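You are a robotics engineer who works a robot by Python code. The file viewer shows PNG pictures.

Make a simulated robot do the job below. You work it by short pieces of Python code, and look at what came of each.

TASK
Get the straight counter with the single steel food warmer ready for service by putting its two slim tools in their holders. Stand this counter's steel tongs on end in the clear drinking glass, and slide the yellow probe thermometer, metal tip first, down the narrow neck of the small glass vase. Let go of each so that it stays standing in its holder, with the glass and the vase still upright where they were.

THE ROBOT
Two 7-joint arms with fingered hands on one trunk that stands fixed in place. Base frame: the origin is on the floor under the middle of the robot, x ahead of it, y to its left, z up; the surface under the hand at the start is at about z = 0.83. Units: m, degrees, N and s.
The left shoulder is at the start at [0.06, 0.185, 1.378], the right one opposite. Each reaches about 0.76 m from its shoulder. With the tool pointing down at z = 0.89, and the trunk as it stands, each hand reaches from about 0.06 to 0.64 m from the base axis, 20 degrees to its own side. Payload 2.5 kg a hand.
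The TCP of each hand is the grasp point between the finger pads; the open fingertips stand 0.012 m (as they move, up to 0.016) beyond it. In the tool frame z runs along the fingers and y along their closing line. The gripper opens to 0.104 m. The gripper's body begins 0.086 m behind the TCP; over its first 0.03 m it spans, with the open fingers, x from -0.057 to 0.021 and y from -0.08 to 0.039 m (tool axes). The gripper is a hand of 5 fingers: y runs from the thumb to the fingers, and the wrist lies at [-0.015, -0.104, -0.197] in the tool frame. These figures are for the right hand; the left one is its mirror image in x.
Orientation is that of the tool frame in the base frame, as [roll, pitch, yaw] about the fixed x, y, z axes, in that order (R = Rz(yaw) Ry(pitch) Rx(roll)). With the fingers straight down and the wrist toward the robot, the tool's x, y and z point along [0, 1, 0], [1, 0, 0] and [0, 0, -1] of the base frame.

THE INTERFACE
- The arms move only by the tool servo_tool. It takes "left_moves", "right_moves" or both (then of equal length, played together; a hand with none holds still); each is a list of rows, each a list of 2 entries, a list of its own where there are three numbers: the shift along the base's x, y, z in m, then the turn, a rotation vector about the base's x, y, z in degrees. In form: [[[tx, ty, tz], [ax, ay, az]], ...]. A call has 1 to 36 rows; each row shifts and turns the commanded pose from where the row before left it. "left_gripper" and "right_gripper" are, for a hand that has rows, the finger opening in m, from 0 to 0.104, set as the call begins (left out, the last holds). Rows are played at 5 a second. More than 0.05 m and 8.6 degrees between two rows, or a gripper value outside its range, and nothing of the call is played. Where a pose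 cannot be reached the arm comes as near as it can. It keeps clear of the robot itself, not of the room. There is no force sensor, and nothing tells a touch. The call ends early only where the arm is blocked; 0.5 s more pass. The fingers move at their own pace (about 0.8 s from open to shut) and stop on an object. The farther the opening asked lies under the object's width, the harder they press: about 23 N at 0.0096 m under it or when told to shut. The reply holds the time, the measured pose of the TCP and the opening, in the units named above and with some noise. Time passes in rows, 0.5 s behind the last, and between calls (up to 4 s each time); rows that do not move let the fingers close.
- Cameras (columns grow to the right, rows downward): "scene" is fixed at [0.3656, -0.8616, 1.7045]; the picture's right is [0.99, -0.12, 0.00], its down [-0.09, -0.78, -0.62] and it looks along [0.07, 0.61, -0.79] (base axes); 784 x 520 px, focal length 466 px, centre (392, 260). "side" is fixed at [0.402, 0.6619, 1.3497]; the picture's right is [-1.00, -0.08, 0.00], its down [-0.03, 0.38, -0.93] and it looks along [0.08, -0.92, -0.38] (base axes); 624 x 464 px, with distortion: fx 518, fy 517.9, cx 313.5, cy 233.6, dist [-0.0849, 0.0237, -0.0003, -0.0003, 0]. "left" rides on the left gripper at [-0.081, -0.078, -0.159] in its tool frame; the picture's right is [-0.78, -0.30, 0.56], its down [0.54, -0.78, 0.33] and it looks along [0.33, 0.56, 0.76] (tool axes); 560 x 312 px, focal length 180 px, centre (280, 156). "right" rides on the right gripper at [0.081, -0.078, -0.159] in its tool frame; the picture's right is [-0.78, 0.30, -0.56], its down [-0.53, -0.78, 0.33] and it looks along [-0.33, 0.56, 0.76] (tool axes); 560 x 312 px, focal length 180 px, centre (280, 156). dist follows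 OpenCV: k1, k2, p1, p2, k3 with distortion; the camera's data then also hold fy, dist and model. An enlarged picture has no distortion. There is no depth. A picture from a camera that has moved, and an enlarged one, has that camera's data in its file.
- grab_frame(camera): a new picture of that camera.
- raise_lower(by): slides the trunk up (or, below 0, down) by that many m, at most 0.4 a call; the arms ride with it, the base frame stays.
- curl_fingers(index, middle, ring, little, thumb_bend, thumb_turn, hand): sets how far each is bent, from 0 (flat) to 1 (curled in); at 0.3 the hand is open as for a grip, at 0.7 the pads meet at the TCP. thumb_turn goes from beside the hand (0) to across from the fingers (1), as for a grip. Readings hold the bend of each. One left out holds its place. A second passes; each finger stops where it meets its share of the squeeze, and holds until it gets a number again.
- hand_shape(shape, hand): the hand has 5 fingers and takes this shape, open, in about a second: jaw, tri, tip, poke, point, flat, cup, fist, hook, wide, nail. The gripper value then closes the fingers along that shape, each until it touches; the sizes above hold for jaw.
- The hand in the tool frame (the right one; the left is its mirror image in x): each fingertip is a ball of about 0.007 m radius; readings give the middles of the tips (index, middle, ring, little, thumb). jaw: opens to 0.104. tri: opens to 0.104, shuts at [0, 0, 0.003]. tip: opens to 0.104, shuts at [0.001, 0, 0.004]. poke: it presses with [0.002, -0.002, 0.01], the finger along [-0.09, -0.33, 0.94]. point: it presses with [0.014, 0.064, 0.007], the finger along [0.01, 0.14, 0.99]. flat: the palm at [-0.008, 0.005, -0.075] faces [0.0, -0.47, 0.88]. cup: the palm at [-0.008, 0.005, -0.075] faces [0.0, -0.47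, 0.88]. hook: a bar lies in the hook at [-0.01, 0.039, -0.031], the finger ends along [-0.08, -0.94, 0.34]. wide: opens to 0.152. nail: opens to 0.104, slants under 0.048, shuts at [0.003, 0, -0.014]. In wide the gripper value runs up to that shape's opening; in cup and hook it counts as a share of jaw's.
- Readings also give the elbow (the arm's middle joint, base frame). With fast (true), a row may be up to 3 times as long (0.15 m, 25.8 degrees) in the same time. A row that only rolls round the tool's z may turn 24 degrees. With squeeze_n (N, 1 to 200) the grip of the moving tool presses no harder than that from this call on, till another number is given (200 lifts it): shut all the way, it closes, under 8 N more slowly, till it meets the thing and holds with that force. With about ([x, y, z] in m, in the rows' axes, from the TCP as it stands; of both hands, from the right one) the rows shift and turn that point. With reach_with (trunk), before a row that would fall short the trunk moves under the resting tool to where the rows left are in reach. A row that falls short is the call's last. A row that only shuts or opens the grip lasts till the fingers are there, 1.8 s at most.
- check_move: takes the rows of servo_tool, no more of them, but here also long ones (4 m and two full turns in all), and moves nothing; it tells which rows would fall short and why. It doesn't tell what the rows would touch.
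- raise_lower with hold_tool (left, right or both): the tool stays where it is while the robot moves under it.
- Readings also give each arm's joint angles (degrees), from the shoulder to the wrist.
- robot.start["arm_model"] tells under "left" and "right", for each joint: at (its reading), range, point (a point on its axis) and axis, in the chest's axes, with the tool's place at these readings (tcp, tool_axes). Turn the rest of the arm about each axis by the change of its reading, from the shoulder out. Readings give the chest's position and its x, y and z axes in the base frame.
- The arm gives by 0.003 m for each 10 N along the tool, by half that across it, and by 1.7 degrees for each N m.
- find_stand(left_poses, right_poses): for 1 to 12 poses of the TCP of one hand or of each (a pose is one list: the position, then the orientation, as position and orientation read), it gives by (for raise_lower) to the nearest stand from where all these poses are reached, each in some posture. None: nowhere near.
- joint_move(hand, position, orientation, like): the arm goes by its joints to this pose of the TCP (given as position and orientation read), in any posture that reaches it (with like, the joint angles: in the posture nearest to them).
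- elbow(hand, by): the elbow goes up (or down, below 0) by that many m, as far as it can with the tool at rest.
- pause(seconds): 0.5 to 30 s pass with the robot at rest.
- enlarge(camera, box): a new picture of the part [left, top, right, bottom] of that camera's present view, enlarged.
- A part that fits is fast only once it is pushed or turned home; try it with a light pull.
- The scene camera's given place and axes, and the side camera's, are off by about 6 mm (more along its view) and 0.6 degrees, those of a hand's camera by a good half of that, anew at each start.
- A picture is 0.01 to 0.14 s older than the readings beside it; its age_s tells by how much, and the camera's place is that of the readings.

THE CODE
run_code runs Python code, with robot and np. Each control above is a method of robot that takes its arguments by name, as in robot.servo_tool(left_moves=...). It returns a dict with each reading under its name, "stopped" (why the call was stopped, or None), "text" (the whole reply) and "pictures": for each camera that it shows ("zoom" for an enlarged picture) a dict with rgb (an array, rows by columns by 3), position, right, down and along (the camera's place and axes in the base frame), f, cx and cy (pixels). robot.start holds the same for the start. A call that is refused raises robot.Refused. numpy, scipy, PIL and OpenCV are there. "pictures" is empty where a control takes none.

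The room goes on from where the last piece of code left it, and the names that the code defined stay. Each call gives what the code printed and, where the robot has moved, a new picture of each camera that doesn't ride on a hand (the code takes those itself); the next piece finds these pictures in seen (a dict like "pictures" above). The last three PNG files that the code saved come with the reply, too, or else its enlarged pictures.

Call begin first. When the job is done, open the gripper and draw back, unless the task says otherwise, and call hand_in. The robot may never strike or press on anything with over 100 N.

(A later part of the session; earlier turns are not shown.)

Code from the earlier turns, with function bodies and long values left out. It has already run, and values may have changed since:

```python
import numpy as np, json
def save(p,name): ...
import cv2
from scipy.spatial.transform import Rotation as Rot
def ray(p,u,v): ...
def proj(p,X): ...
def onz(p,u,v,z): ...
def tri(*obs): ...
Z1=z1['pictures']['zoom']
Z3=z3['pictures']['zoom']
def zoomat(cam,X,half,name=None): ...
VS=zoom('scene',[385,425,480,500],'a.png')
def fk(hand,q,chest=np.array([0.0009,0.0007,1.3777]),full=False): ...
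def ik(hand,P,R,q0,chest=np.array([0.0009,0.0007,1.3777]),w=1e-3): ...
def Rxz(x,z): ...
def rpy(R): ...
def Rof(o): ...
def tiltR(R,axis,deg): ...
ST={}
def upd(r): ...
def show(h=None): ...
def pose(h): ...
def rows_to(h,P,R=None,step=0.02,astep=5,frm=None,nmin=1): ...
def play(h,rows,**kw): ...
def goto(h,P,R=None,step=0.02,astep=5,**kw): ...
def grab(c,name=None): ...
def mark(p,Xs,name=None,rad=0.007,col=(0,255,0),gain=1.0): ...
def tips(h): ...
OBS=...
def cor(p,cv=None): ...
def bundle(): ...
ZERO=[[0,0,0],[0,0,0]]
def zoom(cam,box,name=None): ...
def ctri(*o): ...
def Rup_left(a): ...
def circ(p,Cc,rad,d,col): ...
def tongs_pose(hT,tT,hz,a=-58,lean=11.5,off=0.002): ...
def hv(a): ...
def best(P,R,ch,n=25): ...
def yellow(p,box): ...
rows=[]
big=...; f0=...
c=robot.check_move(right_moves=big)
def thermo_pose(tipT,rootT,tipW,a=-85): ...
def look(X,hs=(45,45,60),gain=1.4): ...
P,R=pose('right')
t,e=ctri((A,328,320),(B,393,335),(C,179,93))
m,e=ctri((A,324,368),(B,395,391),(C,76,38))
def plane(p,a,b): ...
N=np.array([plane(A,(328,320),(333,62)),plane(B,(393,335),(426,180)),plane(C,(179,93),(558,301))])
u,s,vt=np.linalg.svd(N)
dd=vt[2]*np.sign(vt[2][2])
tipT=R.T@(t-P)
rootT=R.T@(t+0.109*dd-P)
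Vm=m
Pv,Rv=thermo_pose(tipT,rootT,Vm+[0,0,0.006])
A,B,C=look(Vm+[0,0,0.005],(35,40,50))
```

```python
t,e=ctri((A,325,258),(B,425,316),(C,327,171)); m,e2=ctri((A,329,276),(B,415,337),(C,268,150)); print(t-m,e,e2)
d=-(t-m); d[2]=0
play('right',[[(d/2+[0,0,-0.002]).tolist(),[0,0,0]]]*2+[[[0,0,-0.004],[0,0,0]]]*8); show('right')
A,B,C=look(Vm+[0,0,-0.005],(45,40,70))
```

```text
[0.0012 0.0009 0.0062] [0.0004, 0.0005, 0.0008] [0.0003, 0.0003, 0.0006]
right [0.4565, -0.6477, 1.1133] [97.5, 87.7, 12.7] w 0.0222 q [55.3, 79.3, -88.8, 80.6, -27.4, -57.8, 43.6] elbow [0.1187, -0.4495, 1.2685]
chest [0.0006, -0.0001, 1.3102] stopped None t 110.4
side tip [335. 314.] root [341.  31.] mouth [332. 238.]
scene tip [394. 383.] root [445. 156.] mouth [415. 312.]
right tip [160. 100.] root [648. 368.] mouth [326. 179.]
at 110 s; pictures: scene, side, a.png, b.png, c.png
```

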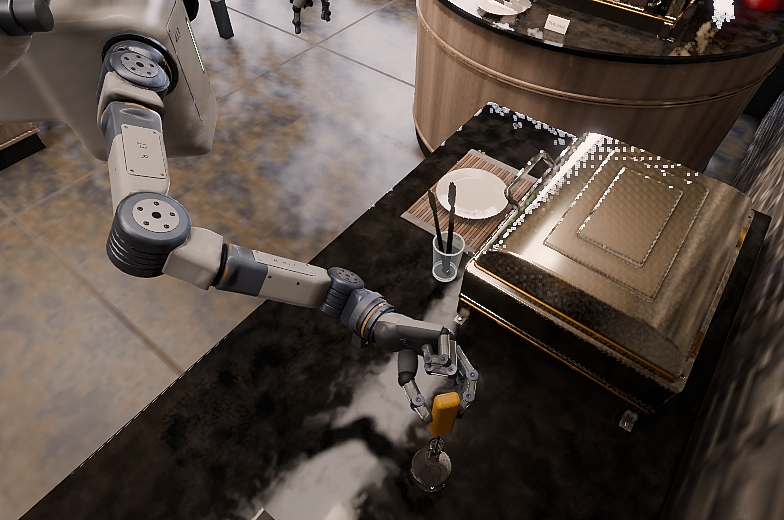

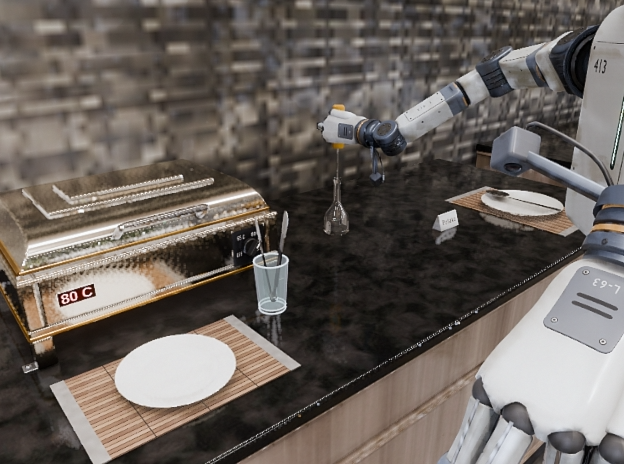

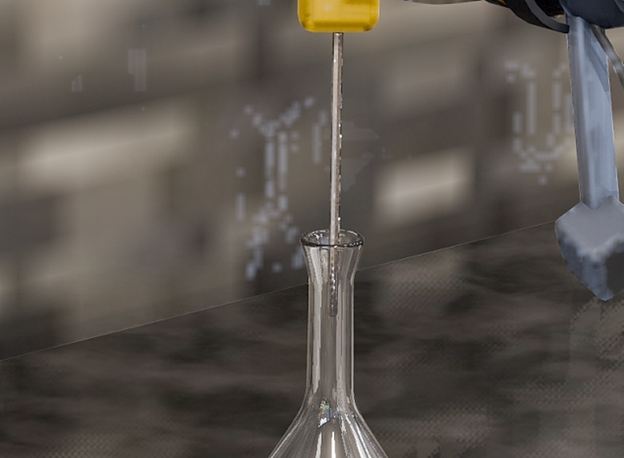

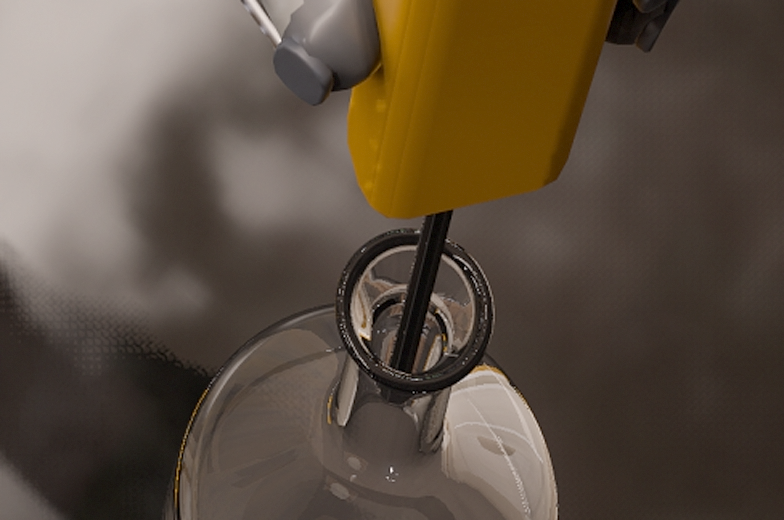

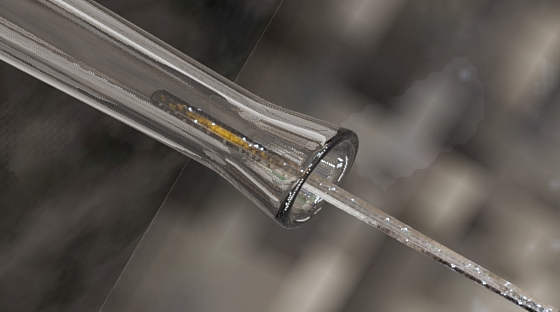

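```python
Pref=pose('right')[0].copy()
play('right',[[[0,0,-0.005],[0,0,0]]]*7); show('right')
dx=Pref-pose('right')[0]; dx[2]=0; print(dx)
if np.linalg.norm(dx)<0.0012: dx*=0
play('right',[[(dx/7*0.7+[0,0,-0.005]).tolist(),[0,0,0]]]*7); show('right')
A,B,C=look(Vm+[0,0,-0.03],(55,45,100))
```

```text
right [0.4574, -0.6458, 1.0796] [94.7, 87.6, 9.9] w 0.0222 q [54.3, 74.5, -93.8, 74.6, -29.8, -59.7, 50.3] elbow [0.1348, -0.4395, 1.2599]
chest [-0.0007, 0.0001, 1.3095] stopped None t 112.2
[-0.0009 -0.0019  0.    ]
right [0.4549, -0.6482, 1.0433] [94.0, 87.8, 9.3] w 0.0222 q [50.0, 69.2, -94.5, 67.0, -32.2, -60.2, 56.4] elbow [0.1472, -0.4302, 1.2352]
chest [-0.0007, 0.0001, 1.3095] stopped None t 113.9
side tip [332. 386.] root [337. 167.] mouth [328. 186.]
scene tip [369. 441.] root [407. 265.] mouth [421. 264.]
right tip [43. 40.] root [386. 226.] mouth [371. 204.]
at 114 s; pictures: scene, side, a.png, b.png, c.png
```

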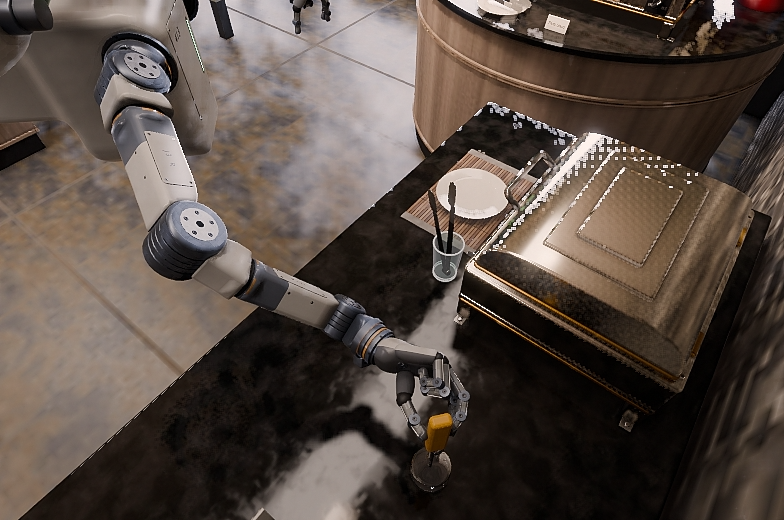

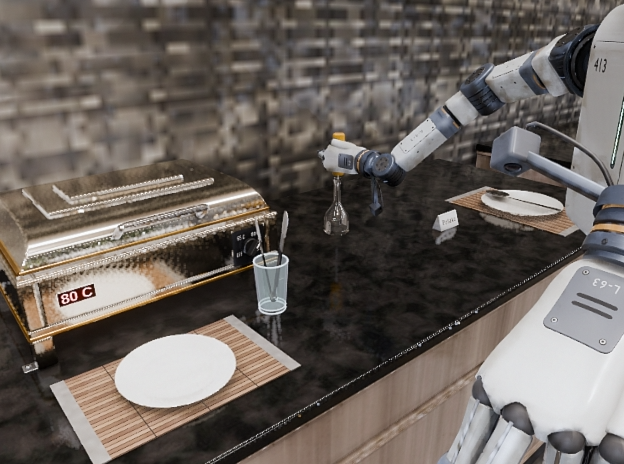

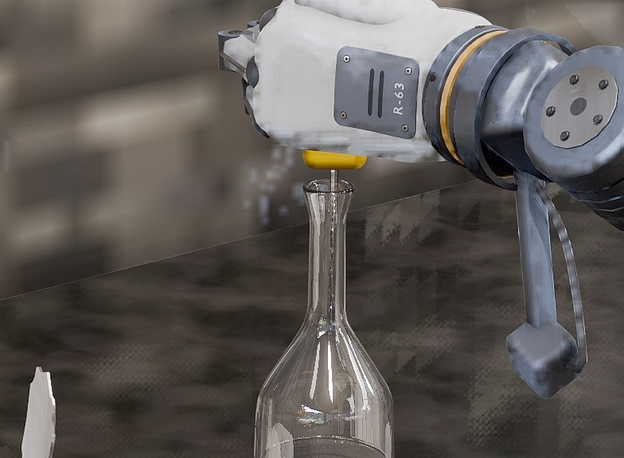

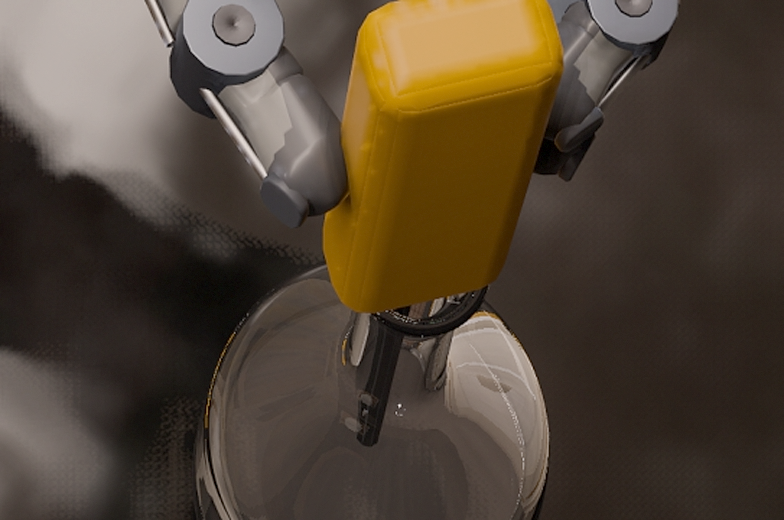

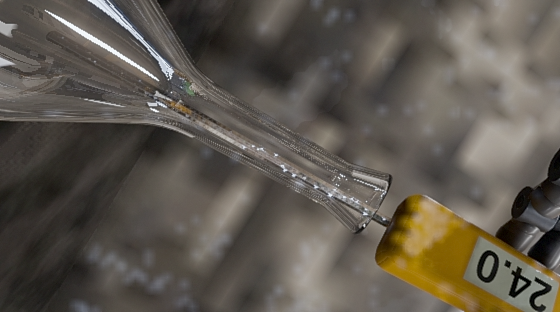

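```python
play('right',[[[0.0007,0.0003,-0.0005],[0,0,0]]]*3+[[[0,0,-0.0012],[0,0,0]]]*3); show('right')
A,B,C=look(Vm+[0,0,0.0],(30,45,45))
```

```text
right [0.4589, -0.6472, 1.0374] [93.6, 87.7, 8.8] w 0.0222 q [49.6, 68.0, -94.4, 65.2, -32.4, -59.9, 56.9] elbow [0.154, -0.4285, 1.231]
chest [-0.0008, 0.0001, 1.3095] stopped None t 115.4
side tip [322. 656.] root [331. 250.] mouth [333. 262.]
scene tip [379. 493.] root [418. 319.] mouth [412. 316.]
right tip [-438. -238.] root [305. 169.] mouth [293. 160.]
at 115 s; pictures: scene, side, a.png, b.png, c.png
```

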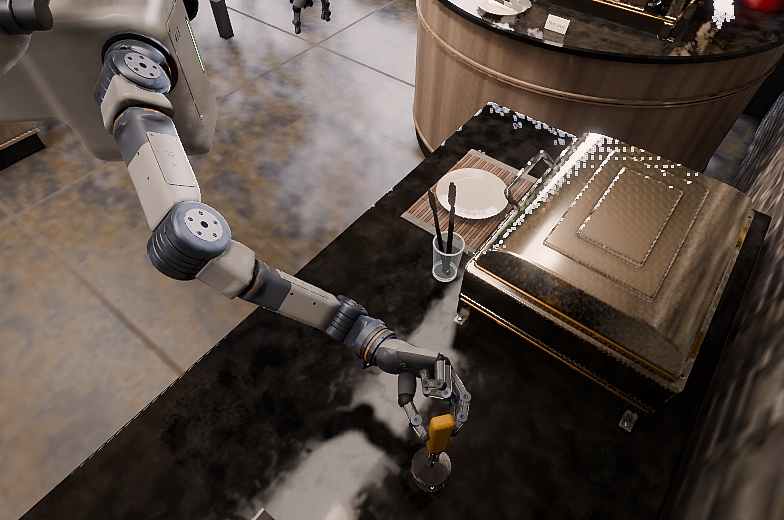

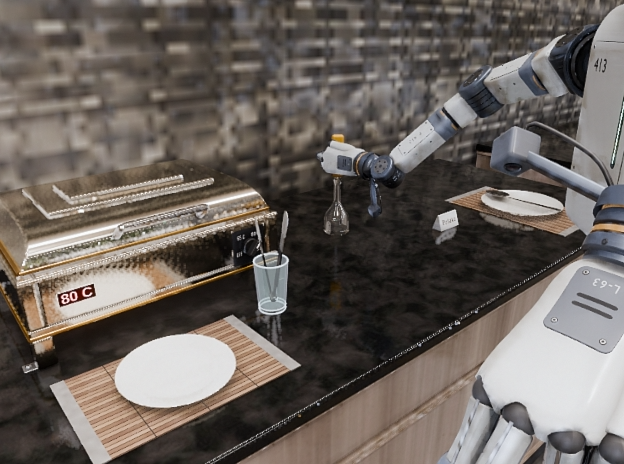

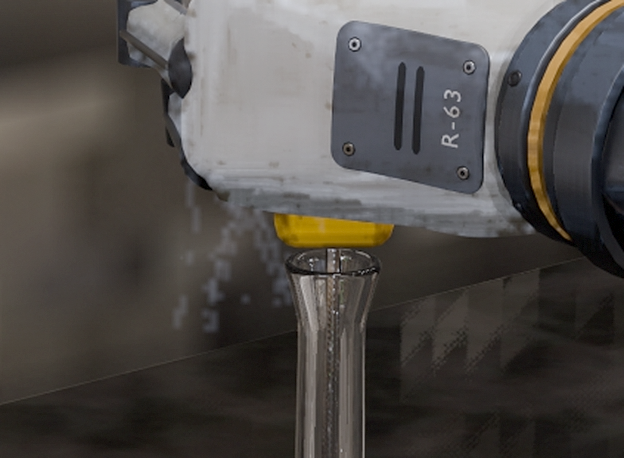

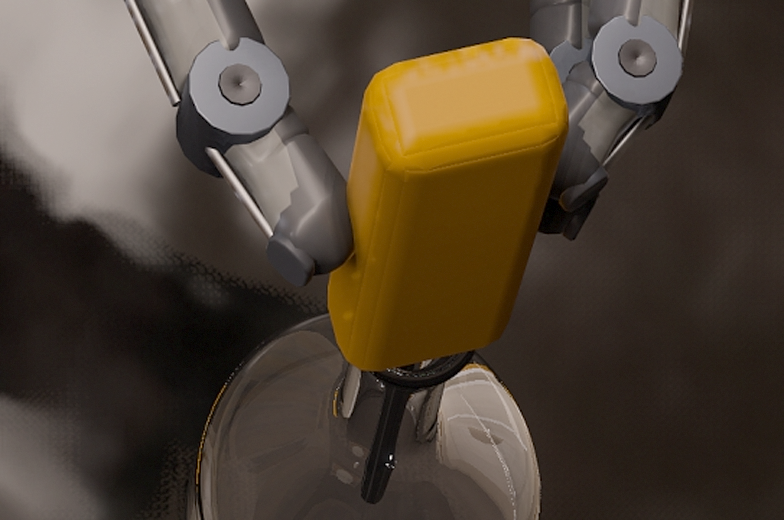

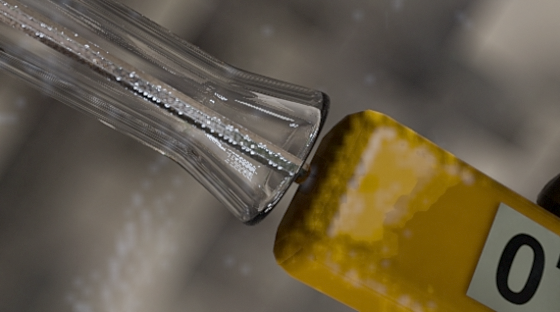

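```python
play('right',[[[0,0,-0.0007],[0,0,0]]]*3); show('right')
C0=zoomat('right',Vm,45,'d.png')
play('right',[ZERO]*3,right_gripper=0.044); print(ST['right_gripper_width'],ST['right_fingertips'])
play('right',[ZERO]*3,right_gripper=0.075); show('right')
A,B,C=look(Vm+[0,0,0.0],(70,55,110))
```

```text
right [0.4574, -0.6472, 1.0368] [96.1, 87.7, 11.3] w 0.0222 q [49.5, 67.7, -94.4, 64.8, -32.5, -59.9, 57.2] elbow [0.1508, -0.428, 1.2308]
chest [-0.0009, 0.0001, 1.3095] stopped None t 116.1
0.0427 [[0.0082, 0.029, 0.0042], [-0.0079, 0.0292, 0.0041], [-0.0247, -0.0072, -0.0568], [-0.0376, -0.0084, -0.0622], [0.0, -0.03, 0.003]]
right [0.4584, -0.6473, 1.0366] [93.6, 87.7, 8.8] w 0.0774 q [49.4, 67.5, -94.4, 64.6, -32.5, -59.8, 57.2] elbow [0.1508, -0.428, 1.2308]
chest [-0.0009, 0.0002, 1.3095] stopped None t 119.0
side tip [316. 412.] root [320. 240.] mouth [320. 244.]
scene tip [379. 453.] root [411. 310.] mouth [409. 306.]
right tip [-21.  -7.] root [289. 162.] mouth [286. 158.]
at 119 s; pictures: scene, side, a.png, b.png, c.png
```

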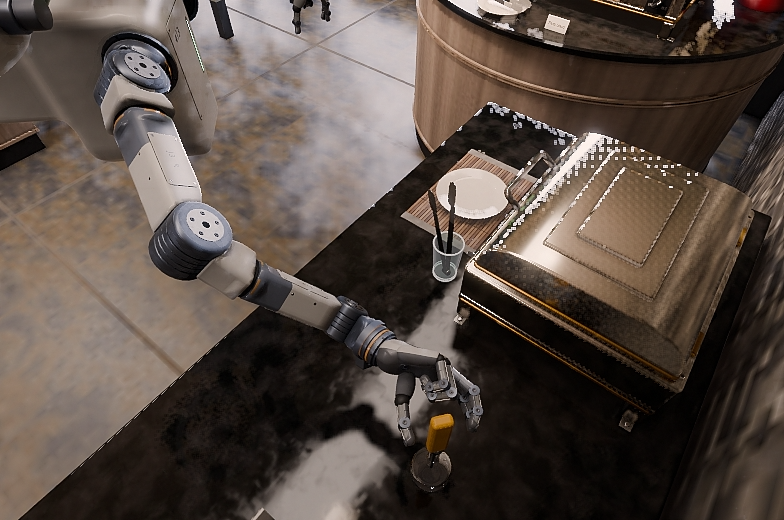

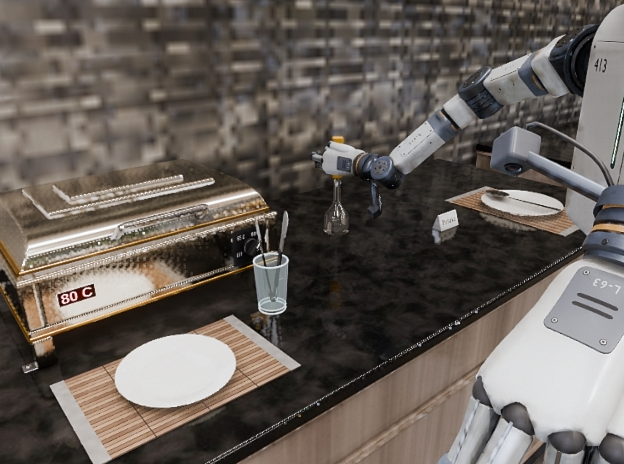

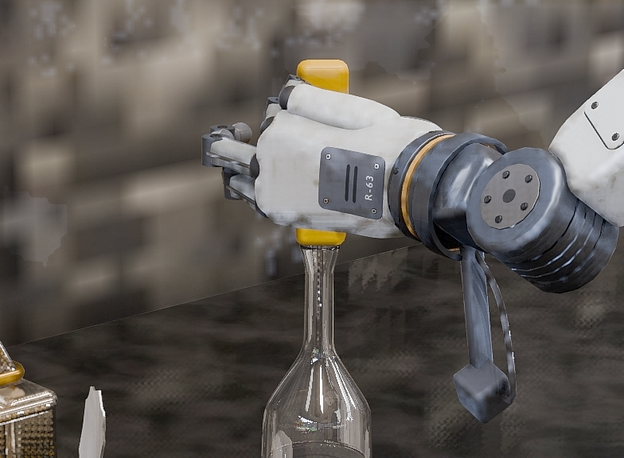

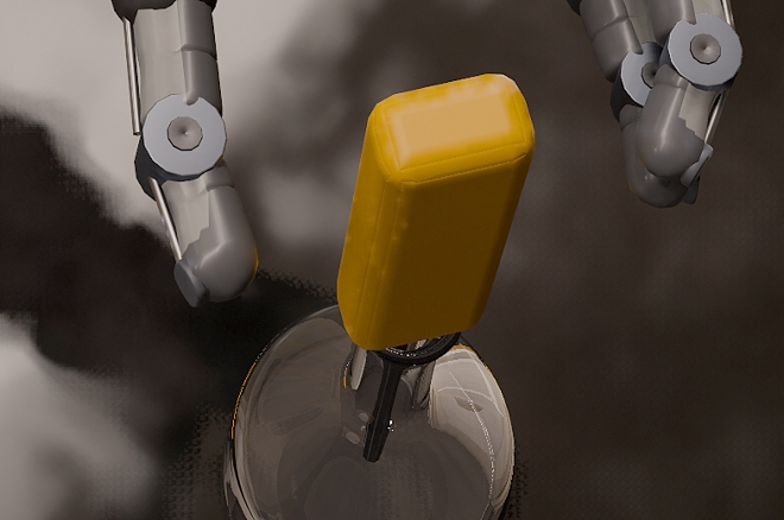

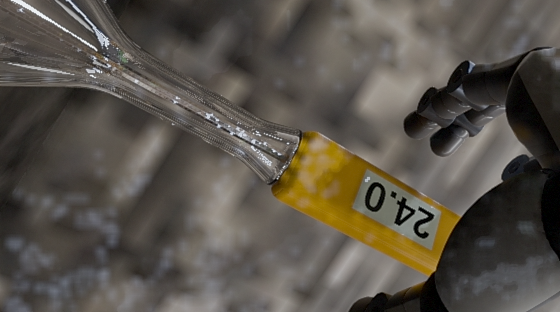

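```python
P,R=pose('right'); b=-hv(-85)
play('right',[[(b*0.007).tolist(),[0,0,0]]]*9)
rows=rows_to('right',[0.36,-0.52,1.2],None,step=0.015); c=robot.check_move(right_moves=rows); print(c['text'])
if 'every row' in c['text']: play('right',rows)
upd(robot.pause(seconds=5)); show()
F1=zoom('side',[215,115,395,325],'a.png'); F2=zoom('scene',[395,165,545,300],'b.png'); F3=zoom('scene',[385,405,480,500],'c.png')
```

```text
every row is in reach
right fingertips at the last pose, as now bent (base frame): [[0.405, -0.52, 1.193], [0.405, -0.52, 1.209], [0.347, -0.465, 1.224], [0.346, -0.46, 1.236], [0.315, -0.527, 1.197]]
left [0.3077, 0.4372, 1.1042] [-179.9, -0.1, 132.0] w 0.0816 q [59.8, 116.8, -70.1, 132.3, 58.2, -60.3, 73.5] elbow [-0.0265, 0.4368, 1.3641]
right [0.3607, -0.5205, 1.1996] [93.6, 87.7, 8.8] w 0.0774 q [55.3, 100.6, -84.0, 132.5, -19.1, -84.5, 26.8] elbow [0.0371, -0.4526, 1.3247]
chest [0.0005, -0.0001, 1.3054] stopped None t 129.4
at 129 s; pictures: scene, side, a.png, b.png, c.png
```

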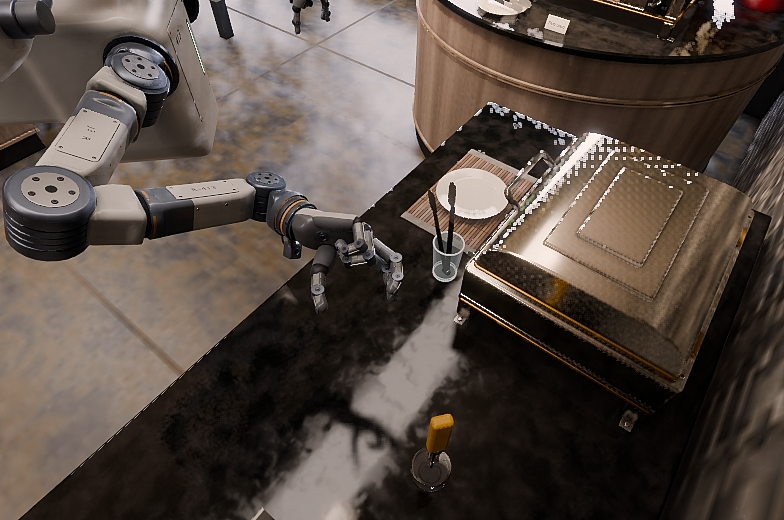

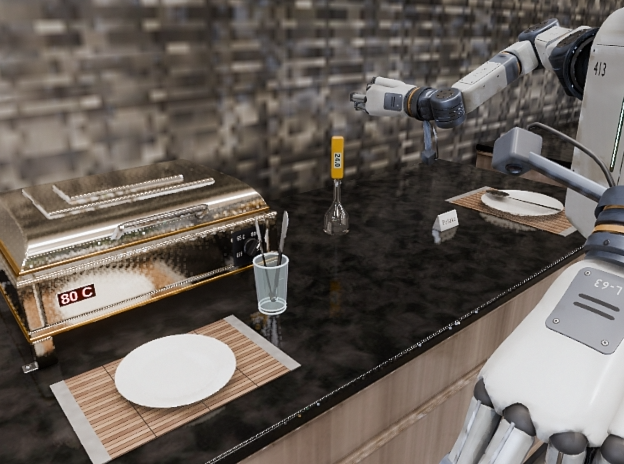

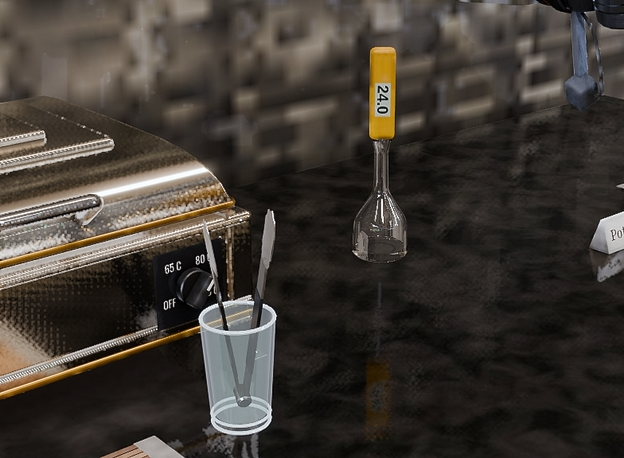

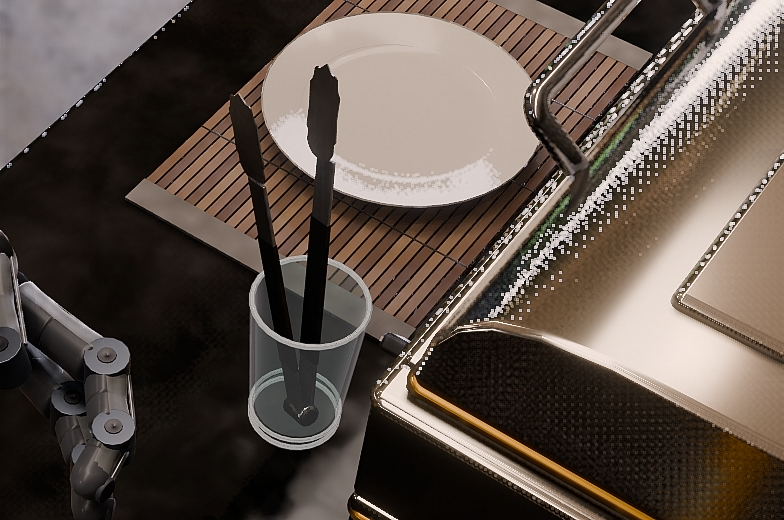

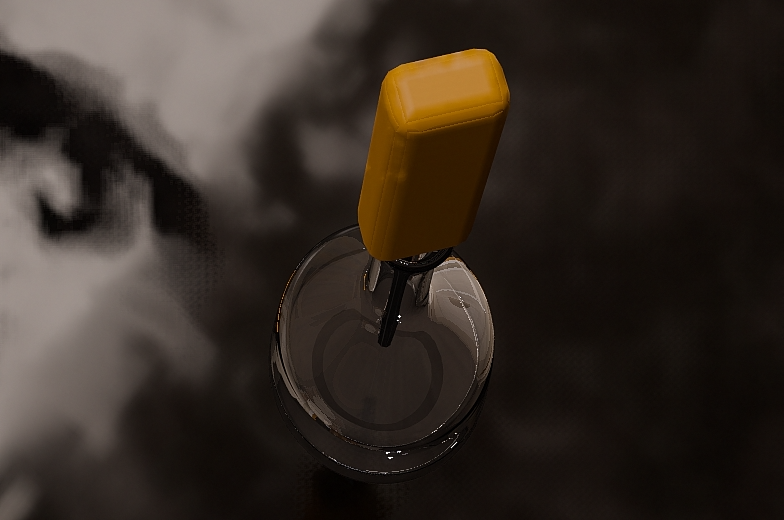

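```python
N3=zoom('side',[240,160,440,340]); N1=zoom('scene',[400,130,540,290]); NV=zoom('scene',[385,425,480,500])
for a,b,n in [(Z3,N3,'a.png'),(Z1,N1,'b.png'),(VS,NV,'c.png')]:
    g=lambda p:cv2.cvtColor(p['rgb'],cv2.COLOR_RGB2GRAY)
    save(np.dstack([g(a),g(b),g(b)]),n)
```

```text
at 129 s; pictures: a.png, b.png, c.png
```

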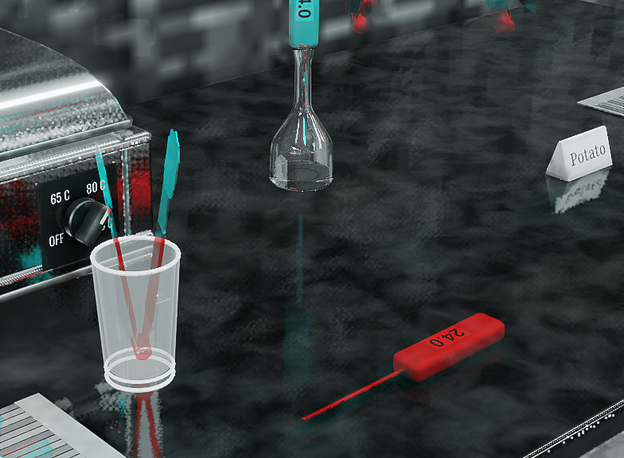

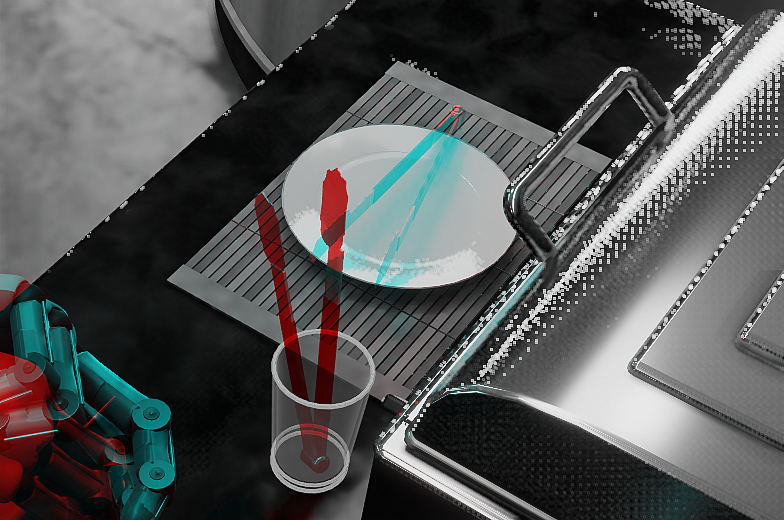

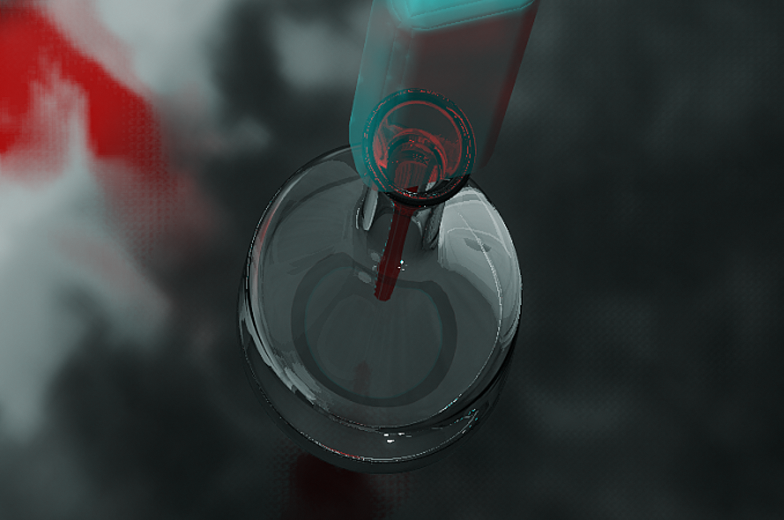

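Request:
hand_in()

```text
Handed in.
```

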